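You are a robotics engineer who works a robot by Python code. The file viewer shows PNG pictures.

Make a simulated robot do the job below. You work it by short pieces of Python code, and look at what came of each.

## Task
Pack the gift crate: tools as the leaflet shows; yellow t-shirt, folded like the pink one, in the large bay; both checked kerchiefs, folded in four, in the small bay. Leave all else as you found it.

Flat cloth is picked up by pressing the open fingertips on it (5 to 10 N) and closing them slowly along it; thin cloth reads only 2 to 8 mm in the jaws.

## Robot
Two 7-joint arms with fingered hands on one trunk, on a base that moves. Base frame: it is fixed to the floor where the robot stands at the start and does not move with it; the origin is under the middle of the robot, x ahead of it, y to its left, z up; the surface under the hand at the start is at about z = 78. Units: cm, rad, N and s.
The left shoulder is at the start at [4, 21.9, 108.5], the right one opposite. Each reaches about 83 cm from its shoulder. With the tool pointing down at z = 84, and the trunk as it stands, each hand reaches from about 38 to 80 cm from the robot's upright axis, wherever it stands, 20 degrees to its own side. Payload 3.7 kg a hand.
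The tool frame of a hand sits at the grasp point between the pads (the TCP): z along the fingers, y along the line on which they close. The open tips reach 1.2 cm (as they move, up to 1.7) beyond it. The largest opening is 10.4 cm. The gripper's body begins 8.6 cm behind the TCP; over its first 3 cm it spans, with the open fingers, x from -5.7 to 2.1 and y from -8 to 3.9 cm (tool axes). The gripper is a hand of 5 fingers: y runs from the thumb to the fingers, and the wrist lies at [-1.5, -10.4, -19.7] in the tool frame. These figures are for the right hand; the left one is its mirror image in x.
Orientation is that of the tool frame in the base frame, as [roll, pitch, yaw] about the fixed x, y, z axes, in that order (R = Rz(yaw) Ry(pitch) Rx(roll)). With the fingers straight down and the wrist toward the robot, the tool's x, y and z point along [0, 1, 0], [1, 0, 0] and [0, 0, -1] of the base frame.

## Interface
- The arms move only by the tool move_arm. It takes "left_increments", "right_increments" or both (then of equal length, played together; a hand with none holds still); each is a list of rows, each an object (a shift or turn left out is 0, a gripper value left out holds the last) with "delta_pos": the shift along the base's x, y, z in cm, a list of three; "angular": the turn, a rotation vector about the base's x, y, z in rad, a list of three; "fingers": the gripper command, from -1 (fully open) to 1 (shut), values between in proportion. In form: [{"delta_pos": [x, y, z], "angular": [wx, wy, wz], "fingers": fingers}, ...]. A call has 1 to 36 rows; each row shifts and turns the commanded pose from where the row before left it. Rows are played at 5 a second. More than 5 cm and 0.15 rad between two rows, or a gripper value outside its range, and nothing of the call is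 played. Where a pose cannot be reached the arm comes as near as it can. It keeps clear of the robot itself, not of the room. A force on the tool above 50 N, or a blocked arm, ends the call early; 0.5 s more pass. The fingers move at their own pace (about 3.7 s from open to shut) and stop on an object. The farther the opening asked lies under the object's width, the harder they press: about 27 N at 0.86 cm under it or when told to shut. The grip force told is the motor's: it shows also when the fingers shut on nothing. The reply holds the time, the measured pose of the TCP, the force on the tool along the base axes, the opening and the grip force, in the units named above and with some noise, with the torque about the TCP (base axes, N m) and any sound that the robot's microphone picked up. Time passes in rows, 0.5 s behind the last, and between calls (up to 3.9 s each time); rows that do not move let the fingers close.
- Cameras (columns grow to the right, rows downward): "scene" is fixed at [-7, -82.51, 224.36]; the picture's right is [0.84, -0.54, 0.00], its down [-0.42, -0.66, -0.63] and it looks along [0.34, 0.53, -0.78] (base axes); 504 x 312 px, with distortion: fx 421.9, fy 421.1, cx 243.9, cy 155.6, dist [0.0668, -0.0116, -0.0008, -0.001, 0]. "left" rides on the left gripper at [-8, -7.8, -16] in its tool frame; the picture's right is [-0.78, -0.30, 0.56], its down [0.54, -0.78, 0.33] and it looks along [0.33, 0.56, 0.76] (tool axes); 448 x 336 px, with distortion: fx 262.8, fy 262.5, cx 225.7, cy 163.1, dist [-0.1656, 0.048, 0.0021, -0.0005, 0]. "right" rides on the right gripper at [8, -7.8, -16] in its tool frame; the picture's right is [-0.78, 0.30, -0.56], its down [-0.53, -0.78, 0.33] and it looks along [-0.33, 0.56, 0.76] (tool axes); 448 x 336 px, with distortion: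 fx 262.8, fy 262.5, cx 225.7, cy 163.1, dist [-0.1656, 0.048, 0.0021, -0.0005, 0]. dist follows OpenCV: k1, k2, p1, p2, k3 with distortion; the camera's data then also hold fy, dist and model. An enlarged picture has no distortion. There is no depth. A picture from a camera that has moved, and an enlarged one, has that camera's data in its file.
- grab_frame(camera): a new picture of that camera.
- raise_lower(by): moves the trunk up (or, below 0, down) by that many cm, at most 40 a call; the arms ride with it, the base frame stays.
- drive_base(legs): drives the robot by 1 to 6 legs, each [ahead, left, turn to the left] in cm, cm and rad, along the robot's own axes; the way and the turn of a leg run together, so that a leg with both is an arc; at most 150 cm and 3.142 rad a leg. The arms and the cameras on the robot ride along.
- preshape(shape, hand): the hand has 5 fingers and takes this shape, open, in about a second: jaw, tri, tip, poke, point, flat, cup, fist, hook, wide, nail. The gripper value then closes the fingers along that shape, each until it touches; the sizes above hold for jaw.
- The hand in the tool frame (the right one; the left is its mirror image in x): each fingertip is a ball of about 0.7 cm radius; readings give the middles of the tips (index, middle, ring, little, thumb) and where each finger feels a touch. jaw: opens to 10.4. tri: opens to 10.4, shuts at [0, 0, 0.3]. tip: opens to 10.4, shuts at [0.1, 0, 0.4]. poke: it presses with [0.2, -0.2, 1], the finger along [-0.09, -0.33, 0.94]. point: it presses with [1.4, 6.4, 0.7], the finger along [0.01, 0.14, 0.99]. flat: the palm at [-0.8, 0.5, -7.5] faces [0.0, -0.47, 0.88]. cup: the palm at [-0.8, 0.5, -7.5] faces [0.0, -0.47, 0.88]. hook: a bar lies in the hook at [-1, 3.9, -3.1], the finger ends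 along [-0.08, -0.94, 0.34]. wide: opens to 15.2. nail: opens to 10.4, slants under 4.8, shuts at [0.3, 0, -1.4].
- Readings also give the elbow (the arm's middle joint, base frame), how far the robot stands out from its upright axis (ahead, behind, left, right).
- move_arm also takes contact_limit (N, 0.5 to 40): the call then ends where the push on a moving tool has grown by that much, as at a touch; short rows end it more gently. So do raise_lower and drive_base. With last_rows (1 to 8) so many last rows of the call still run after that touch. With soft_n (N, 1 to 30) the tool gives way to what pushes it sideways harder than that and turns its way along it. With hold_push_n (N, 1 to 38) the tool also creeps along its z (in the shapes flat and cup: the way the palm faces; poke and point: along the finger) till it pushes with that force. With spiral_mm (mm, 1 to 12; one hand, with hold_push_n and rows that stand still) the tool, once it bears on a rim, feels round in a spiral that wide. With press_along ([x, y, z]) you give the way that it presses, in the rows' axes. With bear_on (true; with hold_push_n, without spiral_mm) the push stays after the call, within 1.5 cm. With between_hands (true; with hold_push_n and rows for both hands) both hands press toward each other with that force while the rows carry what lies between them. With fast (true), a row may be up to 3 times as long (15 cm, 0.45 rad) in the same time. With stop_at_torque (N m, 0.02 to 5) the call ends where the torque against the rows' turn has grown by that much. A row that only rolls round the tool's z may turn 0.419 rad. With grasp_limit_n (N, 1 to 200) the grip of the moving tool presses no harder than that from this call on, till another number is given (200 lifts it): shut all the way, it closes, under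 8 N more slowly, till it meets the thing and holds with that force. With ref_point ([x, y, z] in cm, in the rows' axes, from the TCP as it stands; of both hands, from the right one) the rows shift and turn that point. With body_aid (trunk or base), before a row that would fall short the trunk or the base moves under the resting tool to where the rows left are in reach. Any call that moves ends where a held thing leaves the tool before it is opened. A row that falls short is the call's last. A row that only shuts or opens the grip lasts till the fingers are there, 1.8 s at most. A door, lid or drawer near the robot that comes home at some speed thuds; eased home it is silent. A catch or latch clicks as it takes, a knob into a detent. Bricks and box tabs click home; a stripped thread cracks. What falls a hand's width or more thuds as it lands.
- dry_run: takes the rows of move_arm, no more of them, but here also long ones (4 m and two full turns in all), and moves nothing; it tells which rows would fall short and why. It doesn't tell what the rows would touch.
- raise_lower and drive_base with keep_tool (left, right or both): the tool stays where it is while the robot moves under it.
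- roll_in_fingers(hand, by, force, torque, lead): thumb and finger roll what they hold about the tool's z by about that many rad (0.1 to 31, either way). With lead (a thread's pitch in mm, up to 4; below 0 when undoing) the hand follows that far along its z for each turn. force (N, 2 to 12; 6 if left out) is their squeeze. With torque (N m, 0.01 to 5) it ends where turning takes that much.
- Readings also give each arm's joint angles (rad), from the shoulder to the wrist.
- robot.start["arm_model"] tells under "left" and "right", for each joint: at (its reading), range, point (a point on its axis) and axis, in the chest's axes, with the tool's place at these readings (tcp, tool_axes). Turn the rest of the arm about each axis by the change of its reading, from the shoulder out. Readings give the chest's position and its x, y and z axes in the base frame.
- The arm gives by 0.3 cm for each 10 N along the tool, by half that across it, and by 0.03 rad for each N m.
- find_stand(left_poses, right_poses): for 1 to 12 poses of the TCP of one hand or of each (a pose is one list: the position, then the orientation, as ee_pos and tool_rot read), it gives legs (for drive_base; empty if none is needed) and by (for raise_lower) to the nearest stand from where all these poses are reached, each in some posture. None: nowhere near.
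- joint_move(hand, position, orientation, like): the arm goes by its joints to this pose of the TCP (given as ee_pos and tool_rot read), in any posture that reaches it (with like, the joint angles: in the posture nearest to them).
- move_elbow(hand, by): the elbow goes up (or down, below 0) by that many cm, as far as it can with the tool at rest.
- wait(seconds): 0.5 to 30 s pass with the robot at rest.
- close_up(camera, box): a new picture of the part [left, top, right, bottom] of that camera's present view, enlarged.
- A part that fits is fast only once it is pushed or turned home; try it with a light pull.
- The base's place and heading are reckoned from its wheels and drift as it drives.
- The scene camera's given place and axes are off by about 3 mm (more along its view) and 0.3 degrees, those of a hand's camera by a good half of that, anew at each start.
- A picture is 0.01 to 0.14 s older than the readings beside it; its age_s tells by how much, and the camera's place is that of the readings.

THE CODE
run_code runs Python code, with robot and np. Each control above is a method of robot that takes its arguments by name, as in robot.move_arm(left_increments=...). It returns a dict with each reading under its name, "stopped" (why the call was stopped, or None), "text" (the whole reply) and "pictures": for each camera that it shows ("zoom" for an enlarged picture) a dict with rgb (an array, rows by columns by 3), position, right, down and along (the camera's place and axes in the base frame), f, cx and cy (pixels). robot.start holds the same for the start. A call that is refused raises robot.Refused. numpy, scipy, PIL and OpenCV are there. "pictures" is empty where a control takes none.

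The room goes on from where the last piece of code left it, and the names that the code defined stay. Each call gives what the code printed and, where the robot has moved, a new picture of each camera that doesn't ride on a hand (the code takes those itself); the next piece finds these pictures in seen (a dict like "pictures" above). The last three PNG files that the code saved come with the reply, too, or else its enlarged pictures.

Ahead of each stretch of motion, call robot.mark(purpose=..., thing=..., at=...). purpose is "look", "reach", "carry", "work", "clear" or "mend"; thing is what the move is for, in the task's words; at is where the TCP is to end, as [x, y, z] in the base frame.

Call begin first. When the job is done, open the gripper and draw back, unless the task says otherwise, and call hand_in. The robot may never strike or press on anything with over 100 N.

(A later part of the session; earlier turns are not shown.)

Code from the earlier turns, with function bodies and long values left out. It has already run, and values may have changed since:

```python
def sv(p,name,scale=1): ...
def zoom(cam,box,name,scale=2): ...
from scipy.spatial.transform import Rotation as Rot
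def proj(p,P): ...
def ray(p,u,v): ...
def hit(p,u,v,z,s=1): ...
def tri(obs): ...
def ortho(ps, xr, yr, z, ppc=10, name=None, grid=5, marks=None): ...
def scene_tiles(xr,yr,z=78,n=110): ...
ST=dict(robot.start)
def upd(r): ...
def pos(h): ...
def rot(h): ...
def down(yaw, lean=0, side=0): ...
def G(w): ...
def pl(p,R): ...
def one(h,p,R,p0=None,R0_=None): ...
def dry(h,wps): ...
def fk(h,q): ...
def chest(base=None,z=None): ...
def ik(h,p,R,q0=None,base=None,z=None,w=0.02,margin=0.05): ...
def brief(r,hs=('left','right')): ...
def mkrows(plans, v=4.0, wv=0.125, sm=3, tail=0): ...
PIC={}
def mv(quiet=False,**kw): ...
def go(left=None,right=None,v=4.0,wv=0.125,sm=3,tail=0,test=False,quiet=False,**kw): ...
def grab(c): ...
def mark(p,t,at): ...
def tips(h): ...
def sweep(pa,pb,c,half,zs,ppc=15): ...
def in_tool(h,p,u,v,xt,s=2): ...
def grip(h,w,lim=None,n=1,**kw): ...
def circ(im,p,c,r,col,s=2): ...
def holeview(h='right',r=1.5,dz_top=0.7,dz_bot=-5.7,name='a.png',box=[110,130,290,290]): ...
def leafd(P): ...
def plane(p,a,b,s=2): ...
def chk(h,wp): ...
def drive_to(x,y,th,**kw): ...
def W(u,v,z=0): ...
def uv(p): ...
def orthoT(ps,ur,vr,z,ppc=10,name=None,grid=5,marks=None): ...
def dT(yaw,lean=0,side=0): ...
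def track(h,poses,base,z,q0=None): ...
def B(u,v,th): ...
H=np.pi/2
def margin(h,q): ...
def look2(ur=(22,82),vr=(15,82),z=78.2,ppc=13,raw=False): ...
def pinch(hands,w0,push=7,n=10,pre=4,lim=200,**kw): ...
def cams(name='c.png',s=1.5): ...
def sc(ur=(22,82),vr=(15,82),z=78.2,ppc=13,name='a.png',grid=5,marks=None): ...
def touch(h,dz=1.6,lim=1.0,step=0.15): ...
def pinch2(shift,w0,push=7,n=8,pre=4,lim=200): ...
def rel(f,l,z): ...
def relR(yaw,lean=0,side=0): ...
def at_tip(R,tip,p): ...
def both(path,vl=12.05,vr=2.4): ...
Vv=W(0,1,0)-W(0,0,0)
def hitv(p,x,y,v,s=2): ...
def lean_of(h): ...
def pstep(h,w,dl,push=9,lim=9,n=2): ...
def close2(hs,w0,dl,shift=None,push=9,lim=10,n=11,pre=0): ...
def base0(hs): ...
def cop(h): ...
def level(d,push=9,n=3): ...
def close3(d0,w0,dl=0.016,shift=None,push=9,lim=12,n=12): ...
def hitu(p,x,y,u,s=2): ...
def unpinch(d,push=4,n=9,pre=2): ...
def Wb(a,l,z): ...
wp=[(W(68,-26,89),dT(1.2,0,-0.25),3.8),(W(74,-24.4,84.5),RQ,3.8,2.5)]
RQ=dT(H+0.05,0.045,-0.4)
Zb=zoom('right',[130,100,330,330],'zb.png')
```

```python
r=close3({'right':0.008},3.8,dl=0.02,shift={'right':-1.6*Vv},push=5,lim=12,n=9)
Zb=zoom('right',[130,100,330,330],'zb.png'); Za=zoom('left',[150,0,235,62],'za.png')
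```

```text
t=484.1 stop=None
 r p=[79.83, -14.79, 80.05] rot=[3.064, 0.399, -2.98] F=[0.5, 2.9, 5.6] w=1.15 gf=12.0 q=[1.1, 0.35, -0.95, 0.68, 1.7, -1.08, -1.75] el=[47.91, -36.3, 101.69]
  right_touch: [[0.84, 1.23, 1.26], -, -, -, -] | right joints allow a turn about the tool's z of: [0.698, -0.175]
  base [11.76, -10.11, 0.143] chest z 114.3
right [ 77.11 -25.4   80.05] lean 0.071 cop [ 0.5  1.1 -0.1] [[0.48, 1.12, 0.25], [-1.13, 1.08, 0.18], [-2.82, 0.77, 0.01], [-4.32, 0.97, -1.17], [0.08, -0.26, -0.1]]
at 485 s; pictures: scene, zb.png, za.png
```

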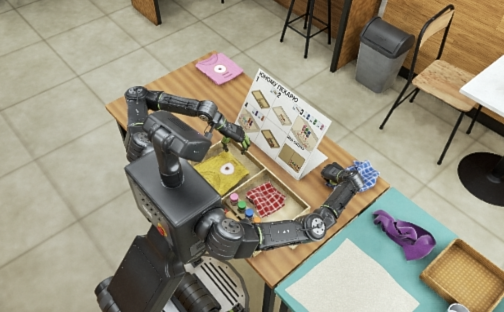

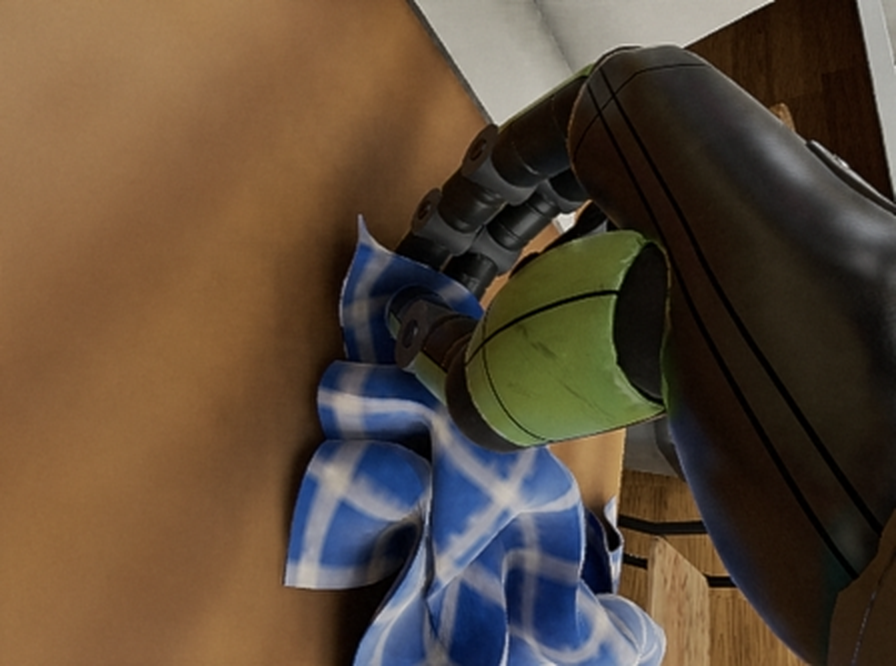

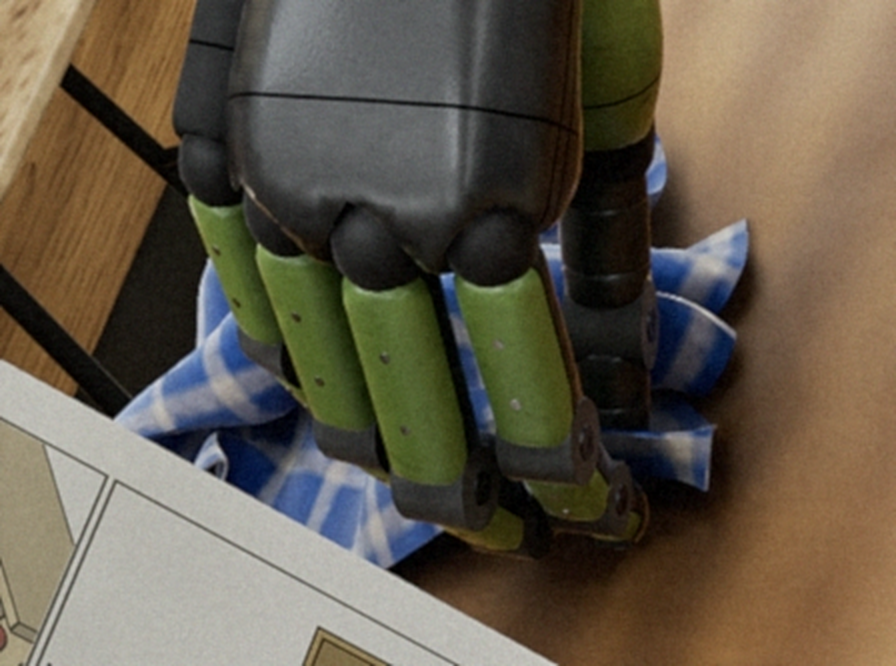

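```python
mark('carry','blue checked kerchief',W(57,-23,119))
wp=[(W(75.5,-26,85),dT(H,0.04,-0.38),None,1.8),(W(72,-28,100),dT(1.1,0.1,-0.1),None,3.2),(W(67,-27,116),dT(0.5,0.2,0.3),None,3.2),(W(57,-22,119.5),dT(0.2,0.25,0.45),None,3)]
print(chk('right',wp).min()); go(right=wp,test=True)
```

```text
5.0
20 rows: every row is in reach
right fingertips at the last pose, as now bent (base frame): [[60.2, -13.6, 119.2], [60.8, -14.9, 118.5], [61.2, -16.5, 118.0], [61.9, -18.3, 118.5], [59.1, -14.5, 119.1]]
at 485 s; pictures: scene
```

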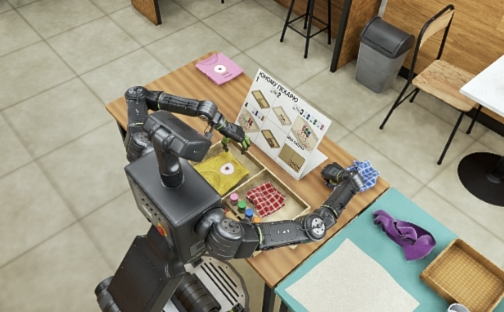

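```python
go(right=wp,tail=3)
cams()
pc=np.ravel(proj(grab('scene'),W(57,-22,102)))
Yc=zoom('scene',[int(pc[0]-54),int(pc[1]-36),int(pc[0]+54),int(pc[1]+36)],'z.png')
```

```text
t=490.1 stop=None
 r p=[59.47, -14.47, 118.97] rot=[2.868, -0.436, 2.028] F=[-0.1, 0.6, -0.9] w=0.24 gf=5.4 q=[1.57, 0.89, -0.86, 2.05, 1.4, -1.34, 1.06] el=[43.51, -51.51, 115.51]
  right joints allow a turn about the tool's z of: [2.793, -3.316]
  base [11.76, -10.11, 0.143] chest z 114.2
at 493 s; pictures: scene, c.png, z.png
```

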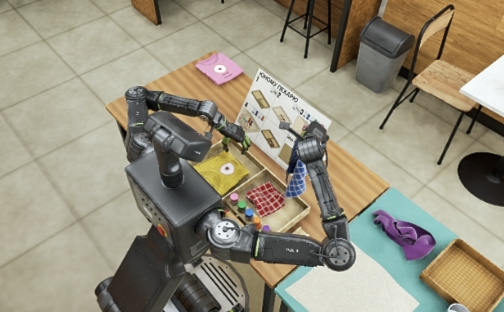

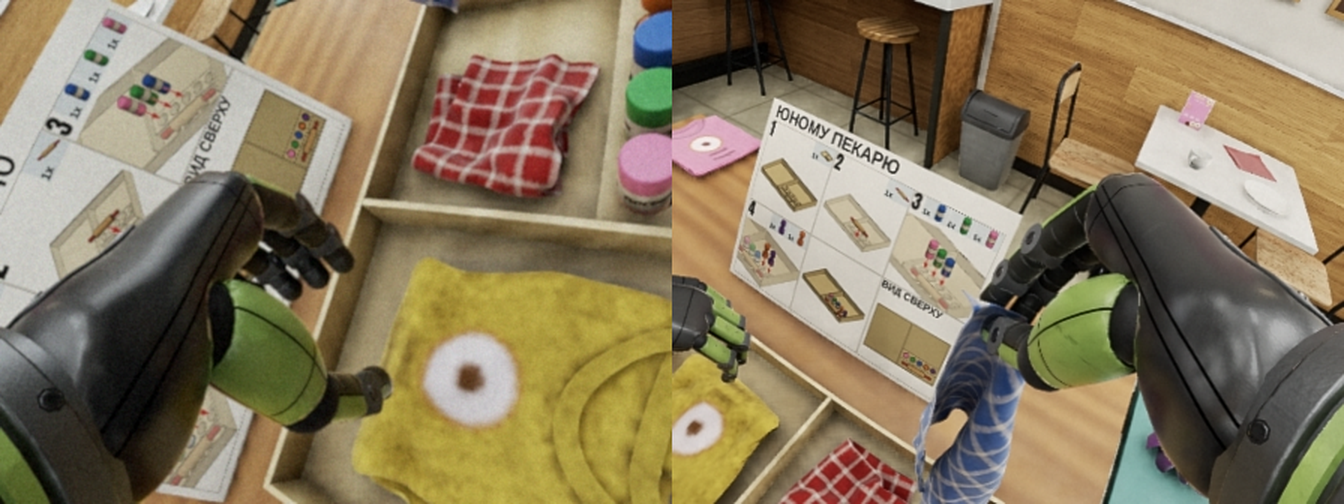

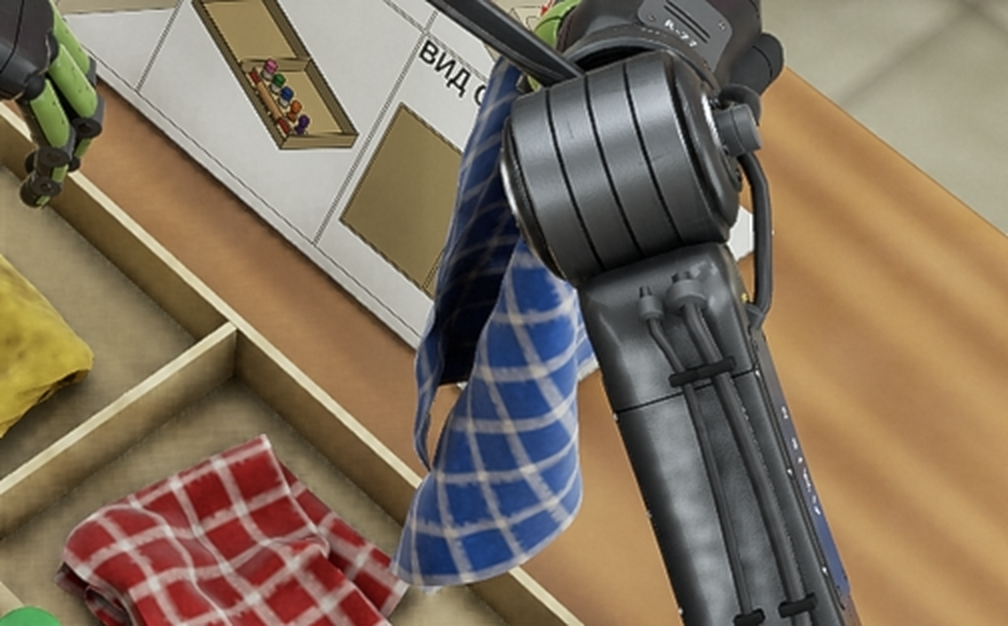

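```python
Zb=zoom('right',[130,185,290,336],'zb.png'); print(ST['right_fingertips'])
Yc2=zoom('scene',[int(pc[0]-24),int(pc[1]-4),int(pc[0]+24),int(pc[1]+36)],'z.png')
Za=zoom('left',[250,0,330,40],'za.png')
```

```text
[[0.58, 0.7, 0.39], [-1.15, 0.84, 0.45], [-2.8, 0.37, -0.03], [-4.36, 0.58, -1.15], [0.01, -0.64, 0.18]]
at 498 s; pictures: zb.png, z.png, za.png
```

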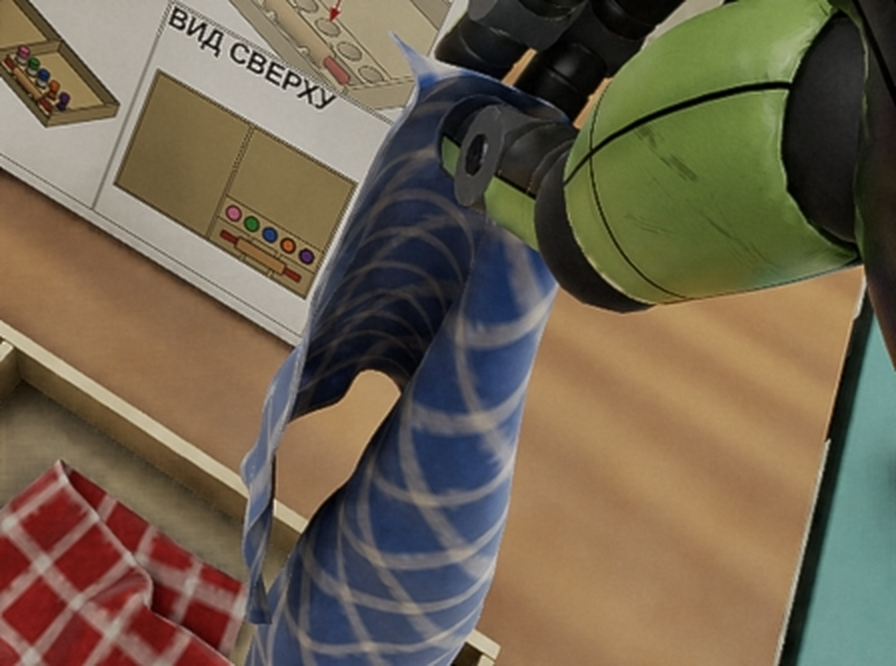

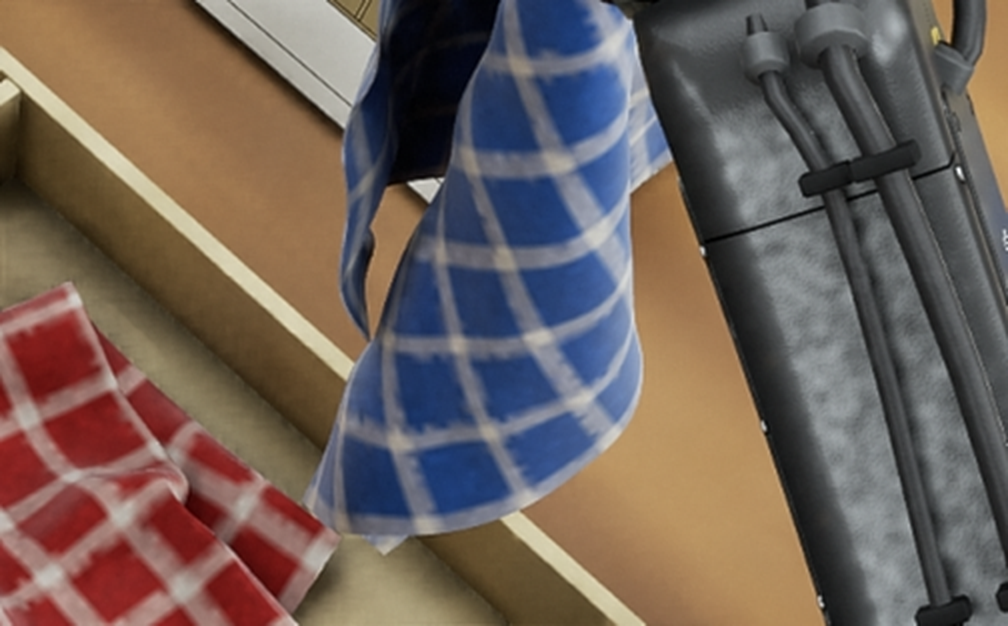

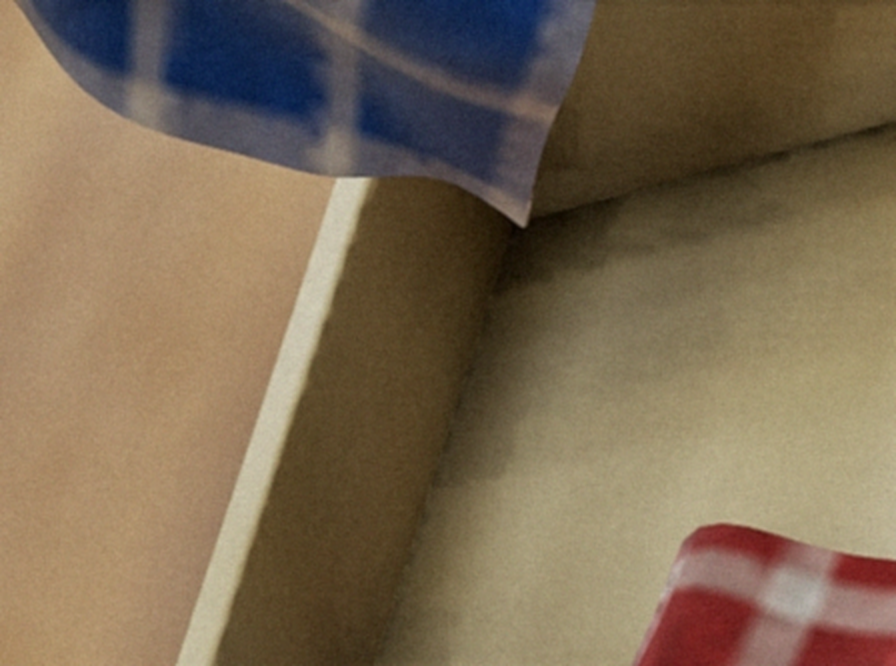

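```python
for k,o in {'P2':[(Zb,268,622,2),(Yc2,365,340,2)],'P4':[(Za,527,225,2),(Yc2,383,552,2)],'bend':[(Zb,243,470,2),(Yc2,343,150,2)]}.items():
    X,res=tri(o); print(k,uv(X),res)
print(uv(pos('right')),uv(Zb['position']),uv(Yc2['position']))
```

```text
P2 [ 53.61 -21.84  94.25] [0.12 0.12]
P4 [ 54.4  -22.54  84.95] [0.05 0.05]
bend [ 55.97 -18.67  96.64] [0.34 0.34]
[ 56.98 -22.34 118.97] [ 45.3  -24.61 134.41] [-18.04 -80.82 224.36]
at 498 s; pictures: none, as the robot has not moved
```

```python
mark('carry','blue checked kerchief',W(58.5,50,119))
drive_to(*B(10.8,45.7,0.32))
print(uv(pos('right')),uv(pos('left')))
cams()
pc=np.ravel(proj(grab('scene'),pos('right')-[0,0,18]))
Yc=zoom('scene',[int(pc[0]-45),int(pc[1]-30),int(pc[0]+45),int(pc[1]+30)],'z.png')
Zb=zoom('right',[130,185,290,336],'zb.png')
```

```text
t=501.3 stop=None
 l p=[33.62, 78.8, 91.98] rot=[3.14, 0.003, 1.197] F=[-0.4, 0.5, -0.2] w=4.97 gf=0.1 q=[1.12, 1.12, -1.16, 2.27, 1.25, -1.08, 0.31] el=[0.01, 99.59, 108.39]
 r p=[51.68, 57.32, 119.0] rot=[2.868, -0.434, 2.341] F=[-0.5, 0.7, -0.5] w=0.24 gf=5.0 q=[1.56, 0.9, -0.86, 2.05, 1.4, -1.34, 1.05] el=[48.01, 16.9, 115.5]
  base [5.25, 47.22, 0.455] chest z 114.3
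[ 58.92  49.84 119.  ] [43.92 73.56 91.98]
at 505 s; pictures: scene, c.png, z.png, zb.png
```

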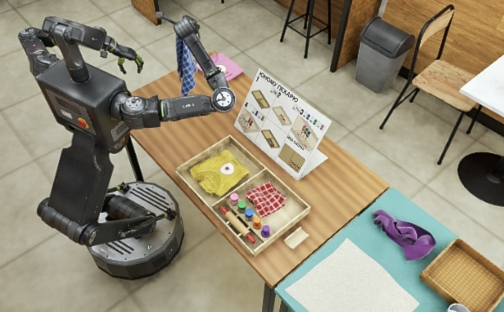

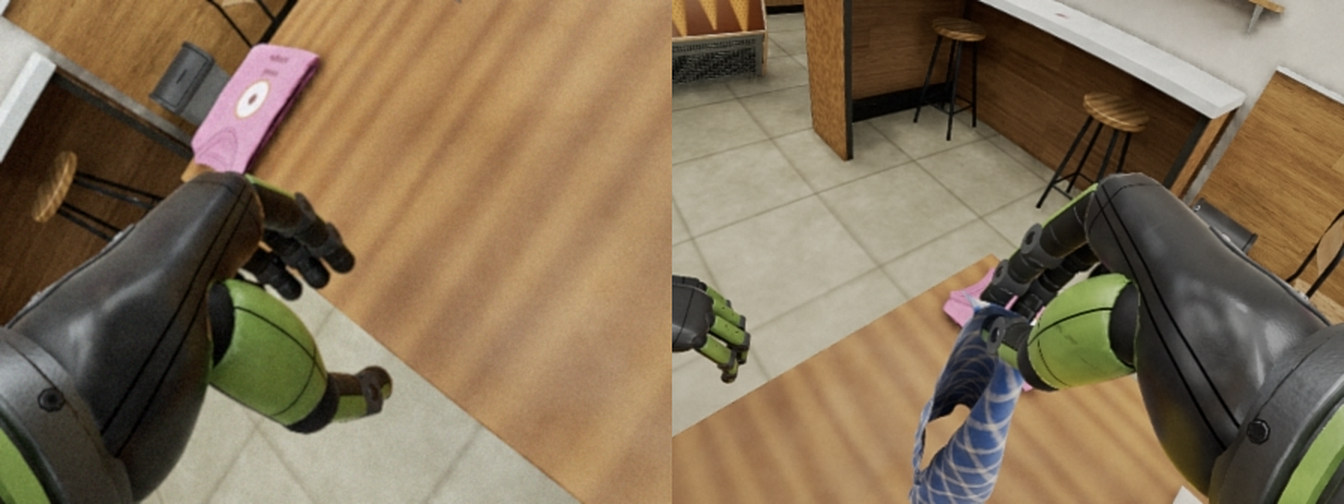

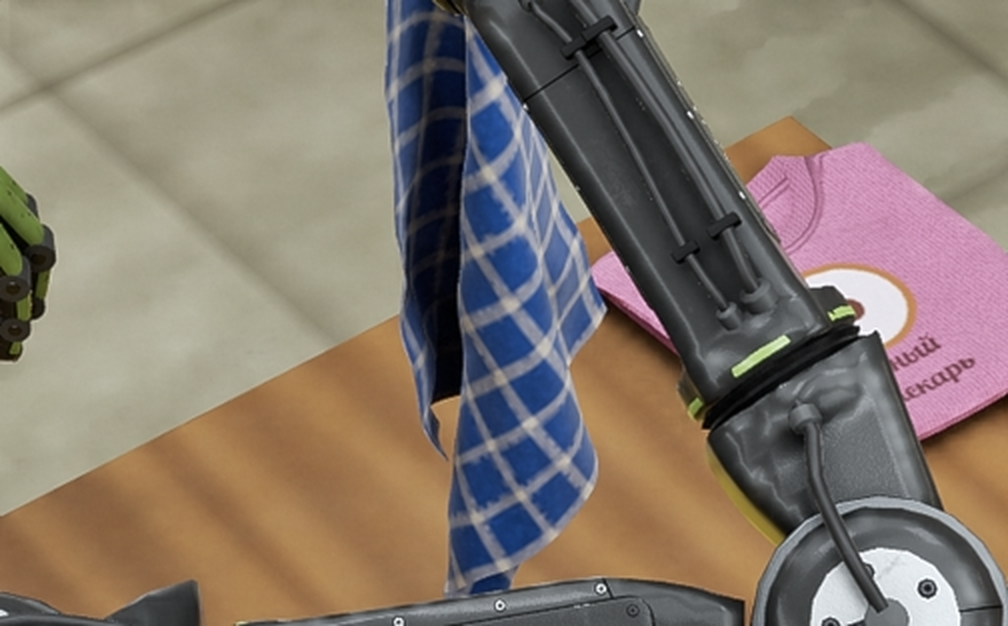

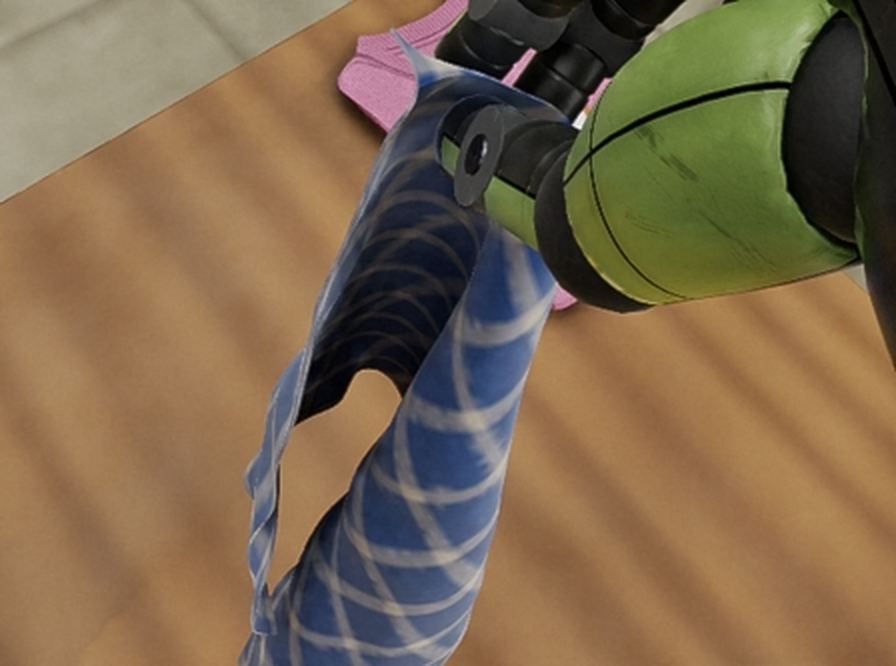

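```python
X,res=tri([(Zb,270,632,2),(Yc,445,458,2)]); print(uv(X),res)
mark('reach','blue checked kerchief',W(58,56,92))
RH=Rot.from_euler('z',-0.5)*rot('right'); RG=dT(-1.0,0,0.8)
pr=W(60,54,115); P2=pr+Rot.from_euler('z',-0.5).apply(X-pos('right')); print(uv(P2))
zG=RG.apply([0,0,1]); yG=RG.apply([0,1,0]); dG=np.array([zG[0],zG[1],0]); dG/=np.linalg.norm(dG)
tgt=P2+2.0*dG+[0,0,2.2]
wpL=[(tgt-8*zG-1.0*yG,RG,3.8)]; wpR=[(pr,RH)]
go(left=wpL,right=wpR,test=True)
go(left=wpL,right=wpR,tail=3)
cams()
```

```text
[54.85 48.57 96.55] [0.43 0.43]
[55.81 54.84 92.55]
10 rows: every row is in reach
left fingertips at the last pose, as now bent (base frame): [[46.4, 57.6, 99.6], [47.3, 58.4, 100.8], [48.1, 58.9, 102.3], [48.2, 58.9, 104.2], [42.4, 62.8, 100.1]]
right fingertips at the last pose, as now bent (base frame): [[52.8, 62.2, 115.1], [53.3, 60.7, 114.4], [53.2, 59.0, 113.9], [53.6, 57.2, 114.4], [51.7, 61.4, 114.7]]
t=509.6 stop=None
 l p=[44.42, 60.1, 100.37] rot=[3.139, -0.801, 0.71] F=[-0.8, -2.4, 2.7] w=3.78 gf=0.0 q=[1.44, 0.29, -1.43, 2.27, 0.57, -1.54, 0.31] el=[24.02, 88.21, 110.61]
 r p=[52.18, 61.4, 114.96] rot=[2.866, -0.435, 1.843] F=[0.5, 0.2, -1.2] w=0.24 gf=5.2 q=[1.64, 0.64, -1.08, 2.15, 0.93, -1.71, 1.71] el=[50.11, 24.91, 117.0]
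  left joints allow a turn about the tool's z of: [1.396, -0.873] | right joints allow a turn about the tool's z of: [2.269, -4.363]
  base [5.54, 46.69, 0.449] chest z 114.2
at 511 s; pictures: scene, c.png
```

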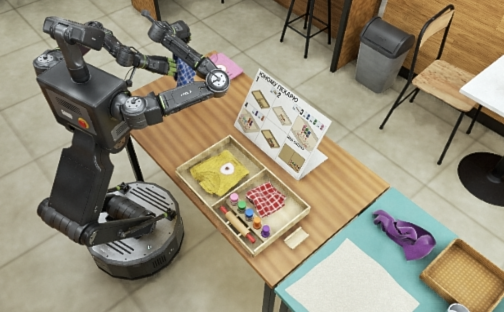

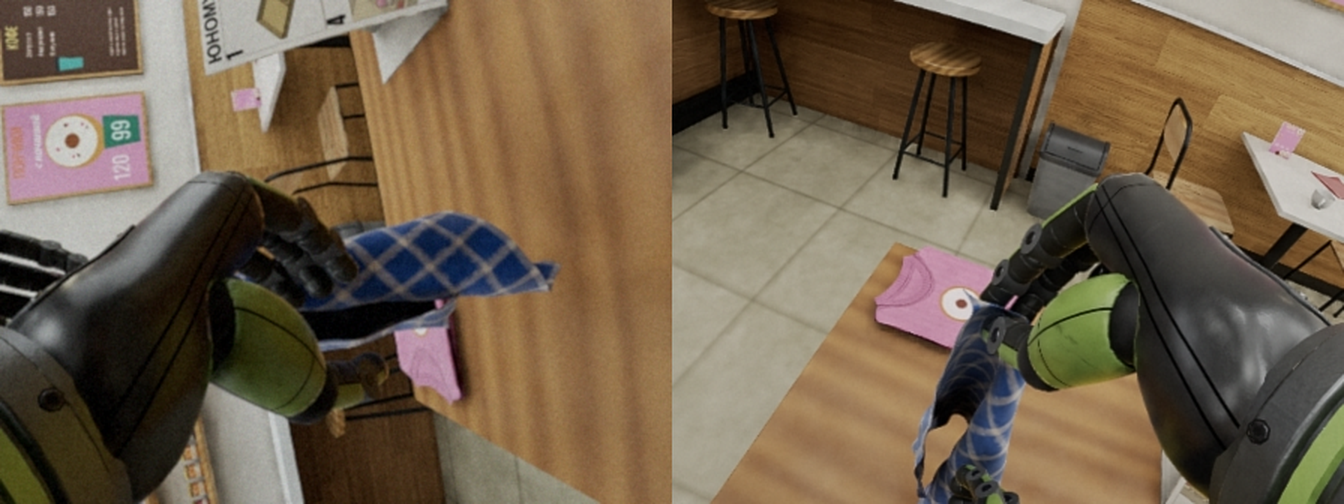

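```python
Za=zoom('left',[195,150,335,270],'za.png'); Zb=zoom('right',[135,240,245,336],'zb.png')
print([uv(t) for t in tips('left')])
```

```text
[array([53.47, 51.32, 99.69]), array([ 54.45,  51.98, 100.85]), array([ 55.19,  52.34, 102.4 ]), array([ 55.37,  52.34, 104.27]), array([ 50.8 ,  55.91, 100.17])]
at 511 s; pictures: za.png, zb.png
```

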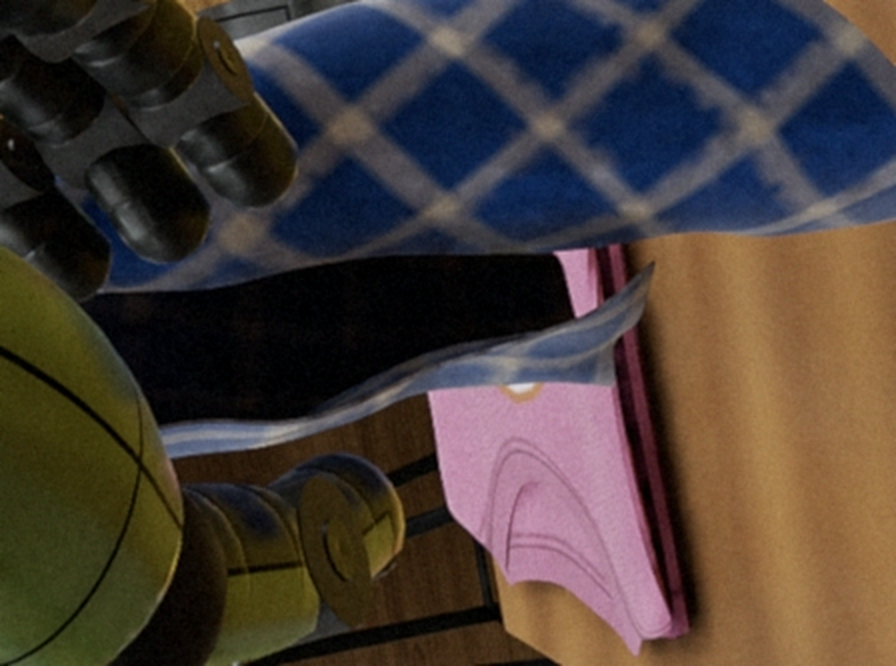

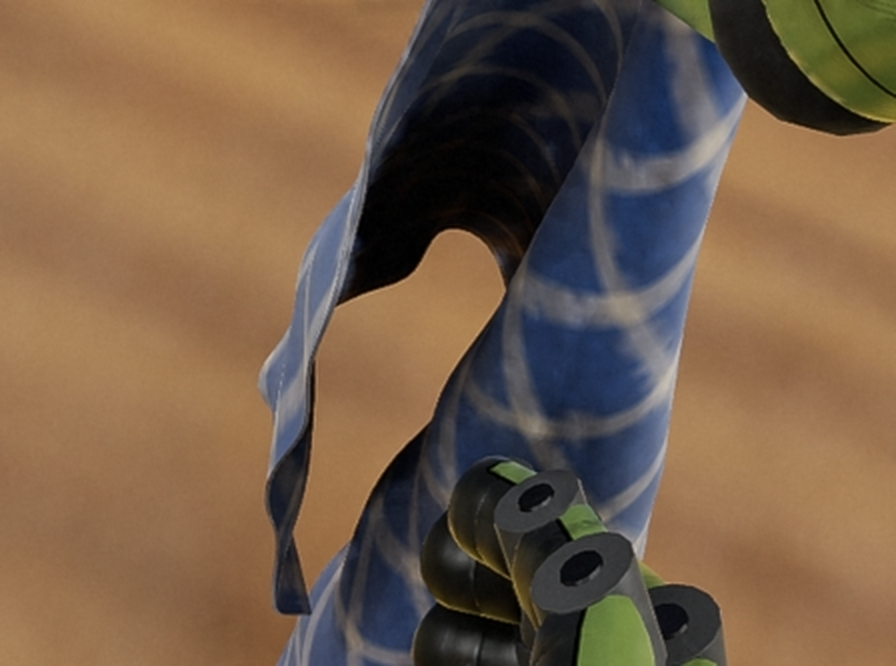

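```python
P2,res=tri([(Za,653,263,2),(Zb,310,613,2)]); print('P2',uv(P2),res)
X,res=tri([(Za,612,385,2),(Zb,259,380,2)]); print('bend',uv(X),res)
eB=np.array([(365,165),(345,270),(310,370),(285,440),(268,490),(275,545),(276,610),(310,613)],float)
eBs=np.concatenate([np.linspace(eB[i],eB[i+1],30) for i in range(len(eB)-1)])
for a in ((160,425),(300,420),(400,370),(500,338),(590,315),(625,290)):
    c=[(tri([(Za,*a,2),(Zb,*b,2)])) for b in eBs]; i=int(np.argmin([x[1][0] for x in c])); print(a,eBs[i].round(),uv(c[i][0]),c[i][1])
for t in tips('left'): print((np.ravel(proj(Zb,t))*2).round(),(np.ravel(proj(Za,t))*2).round())
print(uv(Za['position']),uv(Zb['position']))
```

```text
P2 [56.54 54.6  91.25] [0.04 0.04]
bend [60.48 57.62 90.31] [0.06 0.06]
(160, 425) [276. 597.] [ 54.36  54.95 101.5 ] [0. 0.]
(300, 420) [285. 440.] [57.23 56.01 98.41] [0. 0.]
(400, 370) [276. 592.] [55.37 55.18 97.11] [0. 0.]
(500, 338) [280. 610.] [55.57 55.08 95.1 ] [0. 0.]
(590, 315) [281. 610.] [56.01 55.13 93.06] [0. 0.]
(625, 290) [296. 612.] [56.29 54.88 92.1 ] [0. 0.]
[460. 780.] [248. 166.]
[454. 674.] [166. 222.]
[464. 585.] [ 64. 263.]
[487. 537.] [-58. 285.]
[ 92. 876.] [334. 518.]
[ 33.59  50.79 105.74] [ 48.1   53.67 130.4 ]
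at 511 s; pictures: none, as the robot has not moved
```

```python
gp=W(57.75,56.05,93.2); tgt=gp-1.45*yG
go(left=[(tgt-4.5*dG+[0,0,2.0],RG,3.8,2.5),(tgt,RG,3.8,1.5)],tail=2)
Za=zoom('left',[170,140,335,290],'za.png'); Zb=zoom('right',[125,230,255,336],'zb.png')
```

```text
t=512.7 stop=None
 l p=[48.7, 64.45, 93.2] rot=[-3.139, -0.799, 0.703] F=[-0.8, -2.5, 2.9] w=3.78 gf=0.0 q=[1.32, 0.42, -1.55, 2.13, 0.42, -1.25, 0.23] el=[20.6, 90.99, 107.0]
  left joints allow a turn about the tool's z of: [3.665, -2.094]
  base [5.54, 46.69, 0.449] chest z 114.3
at 513 s; pictures: scene, za.png, zb.png
```

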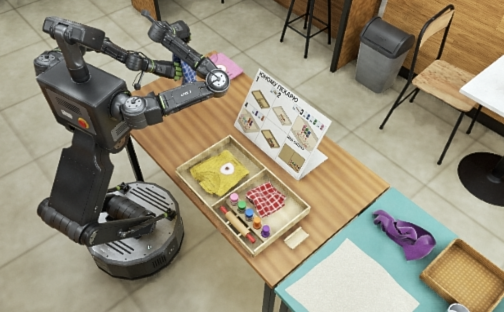

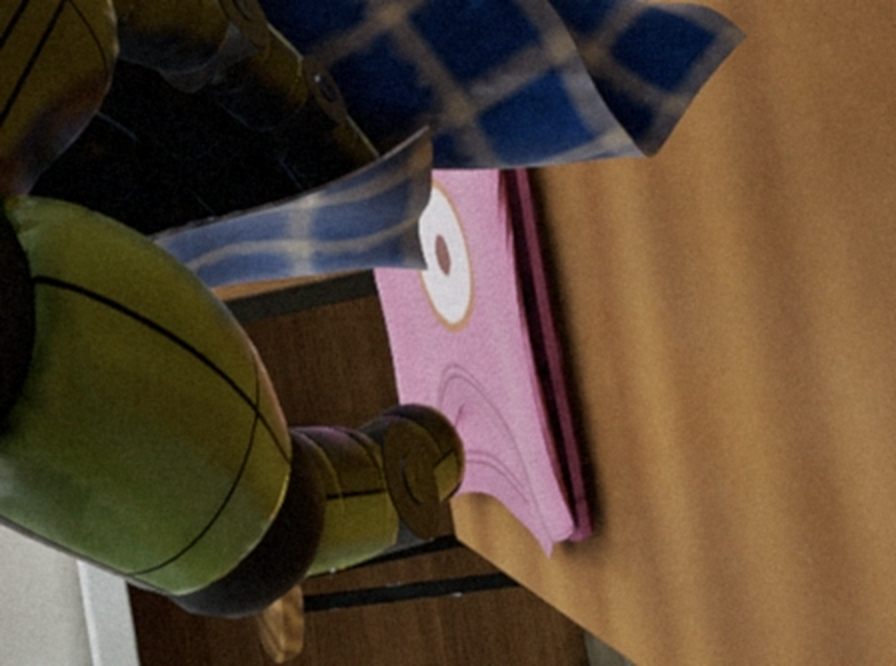

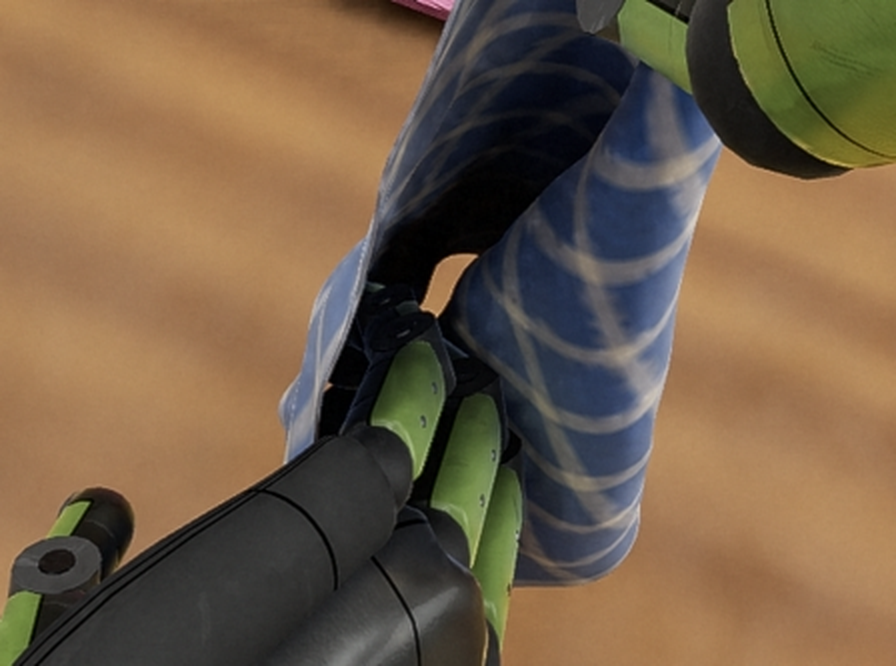

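```python
s=1.5*yG+np.array([0,0,0.4])+0.2*dG; n=8
r=mv(left_increments=[{'delta_pos':[float(x) for x in s/n],'fingers':G(3.8*(1-(i+1)/n))} for i in range(n)]+[{'delta_pos':[0,0,0],'fingers':1}]*2,grasp_limit_n=12)
Za=zoom('left',[170,140,335,290],'za.png'); Zb=zoom('right',[125,230,255,336],'zb.png')
```

```text
t=515.6 stop=None
 l p=[49.8, 63.4, 93.58] rot=[-3.139, -0.801, 0.704] F=[-0.8, -2.4, 2.6] w=0.0 gf=10.6 q=[1.33, 0.37, -1.54, 2.08, 0.43, -1.25, 0.23] el=[21.69, 89.92, 107.22]
  left joints allow a turn about the tool's z of: [1.396, -2.094]
  base [5.54, 46.69, 0.449] chest z 114.3
at 516 s; pictures: scene, za.png, zb.png
```

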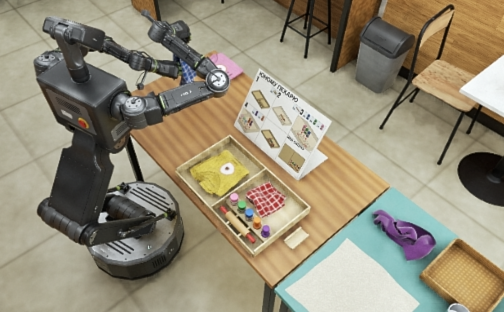

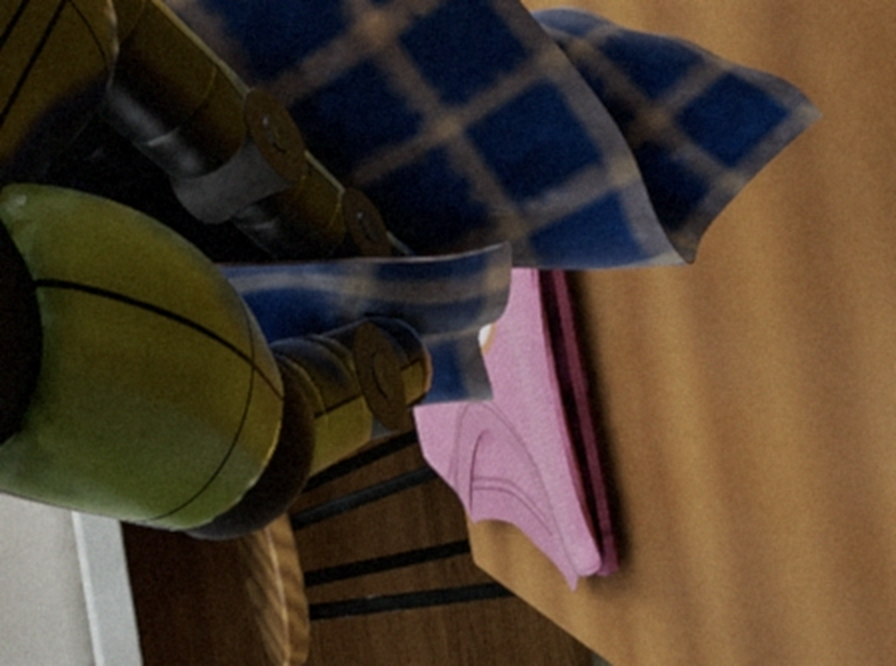

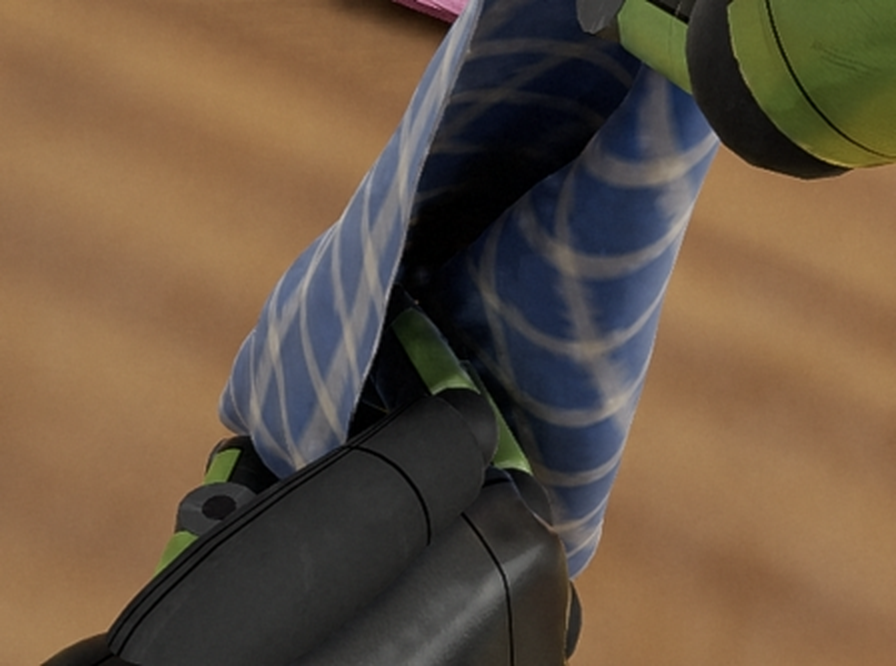

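```python
mark('work','blue checked kerchief',W(70.6,62,106))
RA=dT(-1.5,0.0,0.2); RD=dT(1.5,0.0,0.0)
wpL=[(W(52.5,58,101.5),dT(-1.25,0,0.55),None,2.5),(W(50,62,106),RA,None,2.5)]
wpR=[(W(65.5,57,115),dT(0.75,0.12,0.25),None,2.5),(W(70.6,62,106),RD,None,2.5)]
go(left=wpL,right=wpR,test=True)
go(left=wpL,right=wpR,tail=3)
cams()
pc=np.ravel(proj(grab('scene'),W(60,62,94)))
Yc=zoom('scene',[int(pc[0]-45),int(pc[1]-30),int(pc[0]+45),int(pc[1]+30)],'z.png')
```

```text
15 rows: every row is in reach
left fingertips at the last pose, as now bent (base frame): [[40.9, 67.9, 105.5], [42.2, 68.6, 105.9], [44.0, 68.7, 106.4], [45.1, 68.7, 108.0], [41.1, 69.2, 105.7]]
right fingertips at the last pose, as now bent (base frame): [[61.0, 71.6, 105.6], [62.7, 71.8, 105.6], [64.4, 71.4, 106.0], [65.9, 71.7, 107.2], [61.7, 70.3, 105.8]]
t=520.7 stop=None
 l p=[41.28, 68.12, 105.97] rot=[-3.141, -0.197, 0.201] F=[0.5, -0.3, 0.4] w=0.0 gf=12.2 q=[1.58, 0.64, -1.2, 1.85, 1.9, -1.29, -0.64] el=[15.8, 95.61, 115.31]
 r p=[61.68, 70.89, 105.99] rot=[-3.141, 0.004, -3.077] F=[-0.5, 0.4, 0.1] w=0.03 gf=5.5 q=[1.56, 0.26, -1.07, 0.97, 1.57, -1.4, -0.5] el=[49.4, 36.97, 115.0]
  left joints allow a turn about the tool's z of: [2.618, -4.014] | right joints allow a turn about the tool's z of: [2.443, -0.349]
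  base [5.54, 46.69, 0.449] chest z 114.3
at 522 s; pictures: scene, c.png, z.png
```

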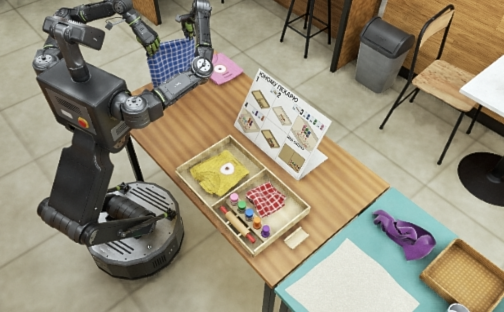

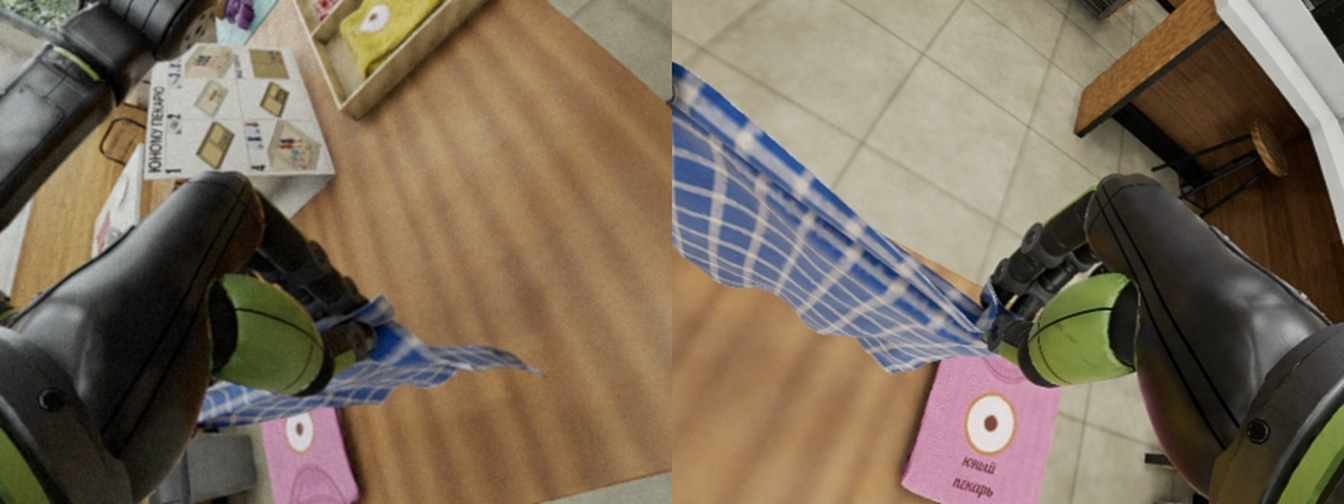

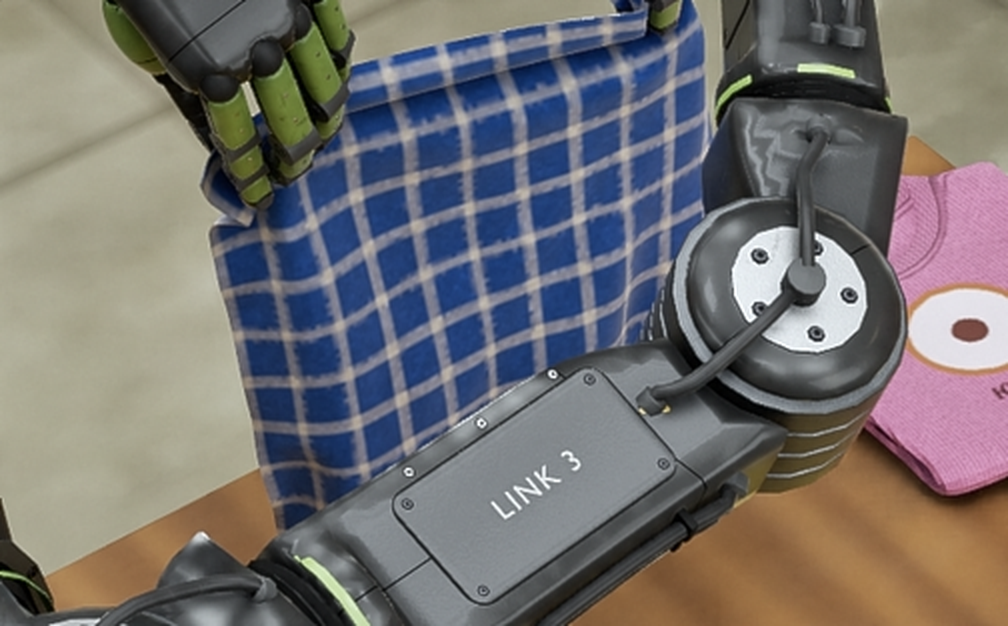

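```python
mark('work','blue checked kerchief',W(70.6,62,90.3))
pth=[(43,106.3,3.2),(42.5,104.5,1.5),(50,100,2.8),(57.5,93.7,2.8),(62,90.2,2.5)]
wpL=[(W(50,v,z),RA,None,s) for v,z,s in pth]; wpR=[(W(70.6,v,z),RD,None,s) for v,z,s in pth]
print(chk('right',wpR).min())
go(left=wpL[:1],right=wpR[:1],tail=2,quiet=True)
go(left=wpL[1:],right=wpR[1:],tail=1)
cams()
orthoT([PIC['right']],(42,80),(38,70),78.4,22,'a.png',2)
orthoT([PIC['left']],(42,80),(38,70),78.4,22,'b.png',2)
```

```text
16.7
t=529.0 stop=None
 l p=[41.17, 68.12, 90.19] rot=[-3.136, -0.199, 0.207] F=[-0.3, -0.5, 0.5] w=0.0 gf=11.8 q=[1.35, 0.7, -1.44, 1.92, 1.66, -1.0, -0.74] el=[13.79, 96.19, 109.01]
 r p=[61.55, 70.96, 90.19] rot=[3.14, 0.002, -3.077] F=[-0.2, 0.3, 0.1] w=0.0 gf=5.4 q=[1.28, 0.3, -1.13, 1.05, 1.48, -1.17, -0.57] el=[48.8, 35.3, 106.39]
  left joints allow a turn about the tool's z of: [2.793, -2.094] | right joints allow a turn about the tool's z of: [2.443, -0.524]
  base [5.54, 46.69, 0.449] chest z 114.2
at 529 s; pictures: scene, c.png, a.png, b.png
```

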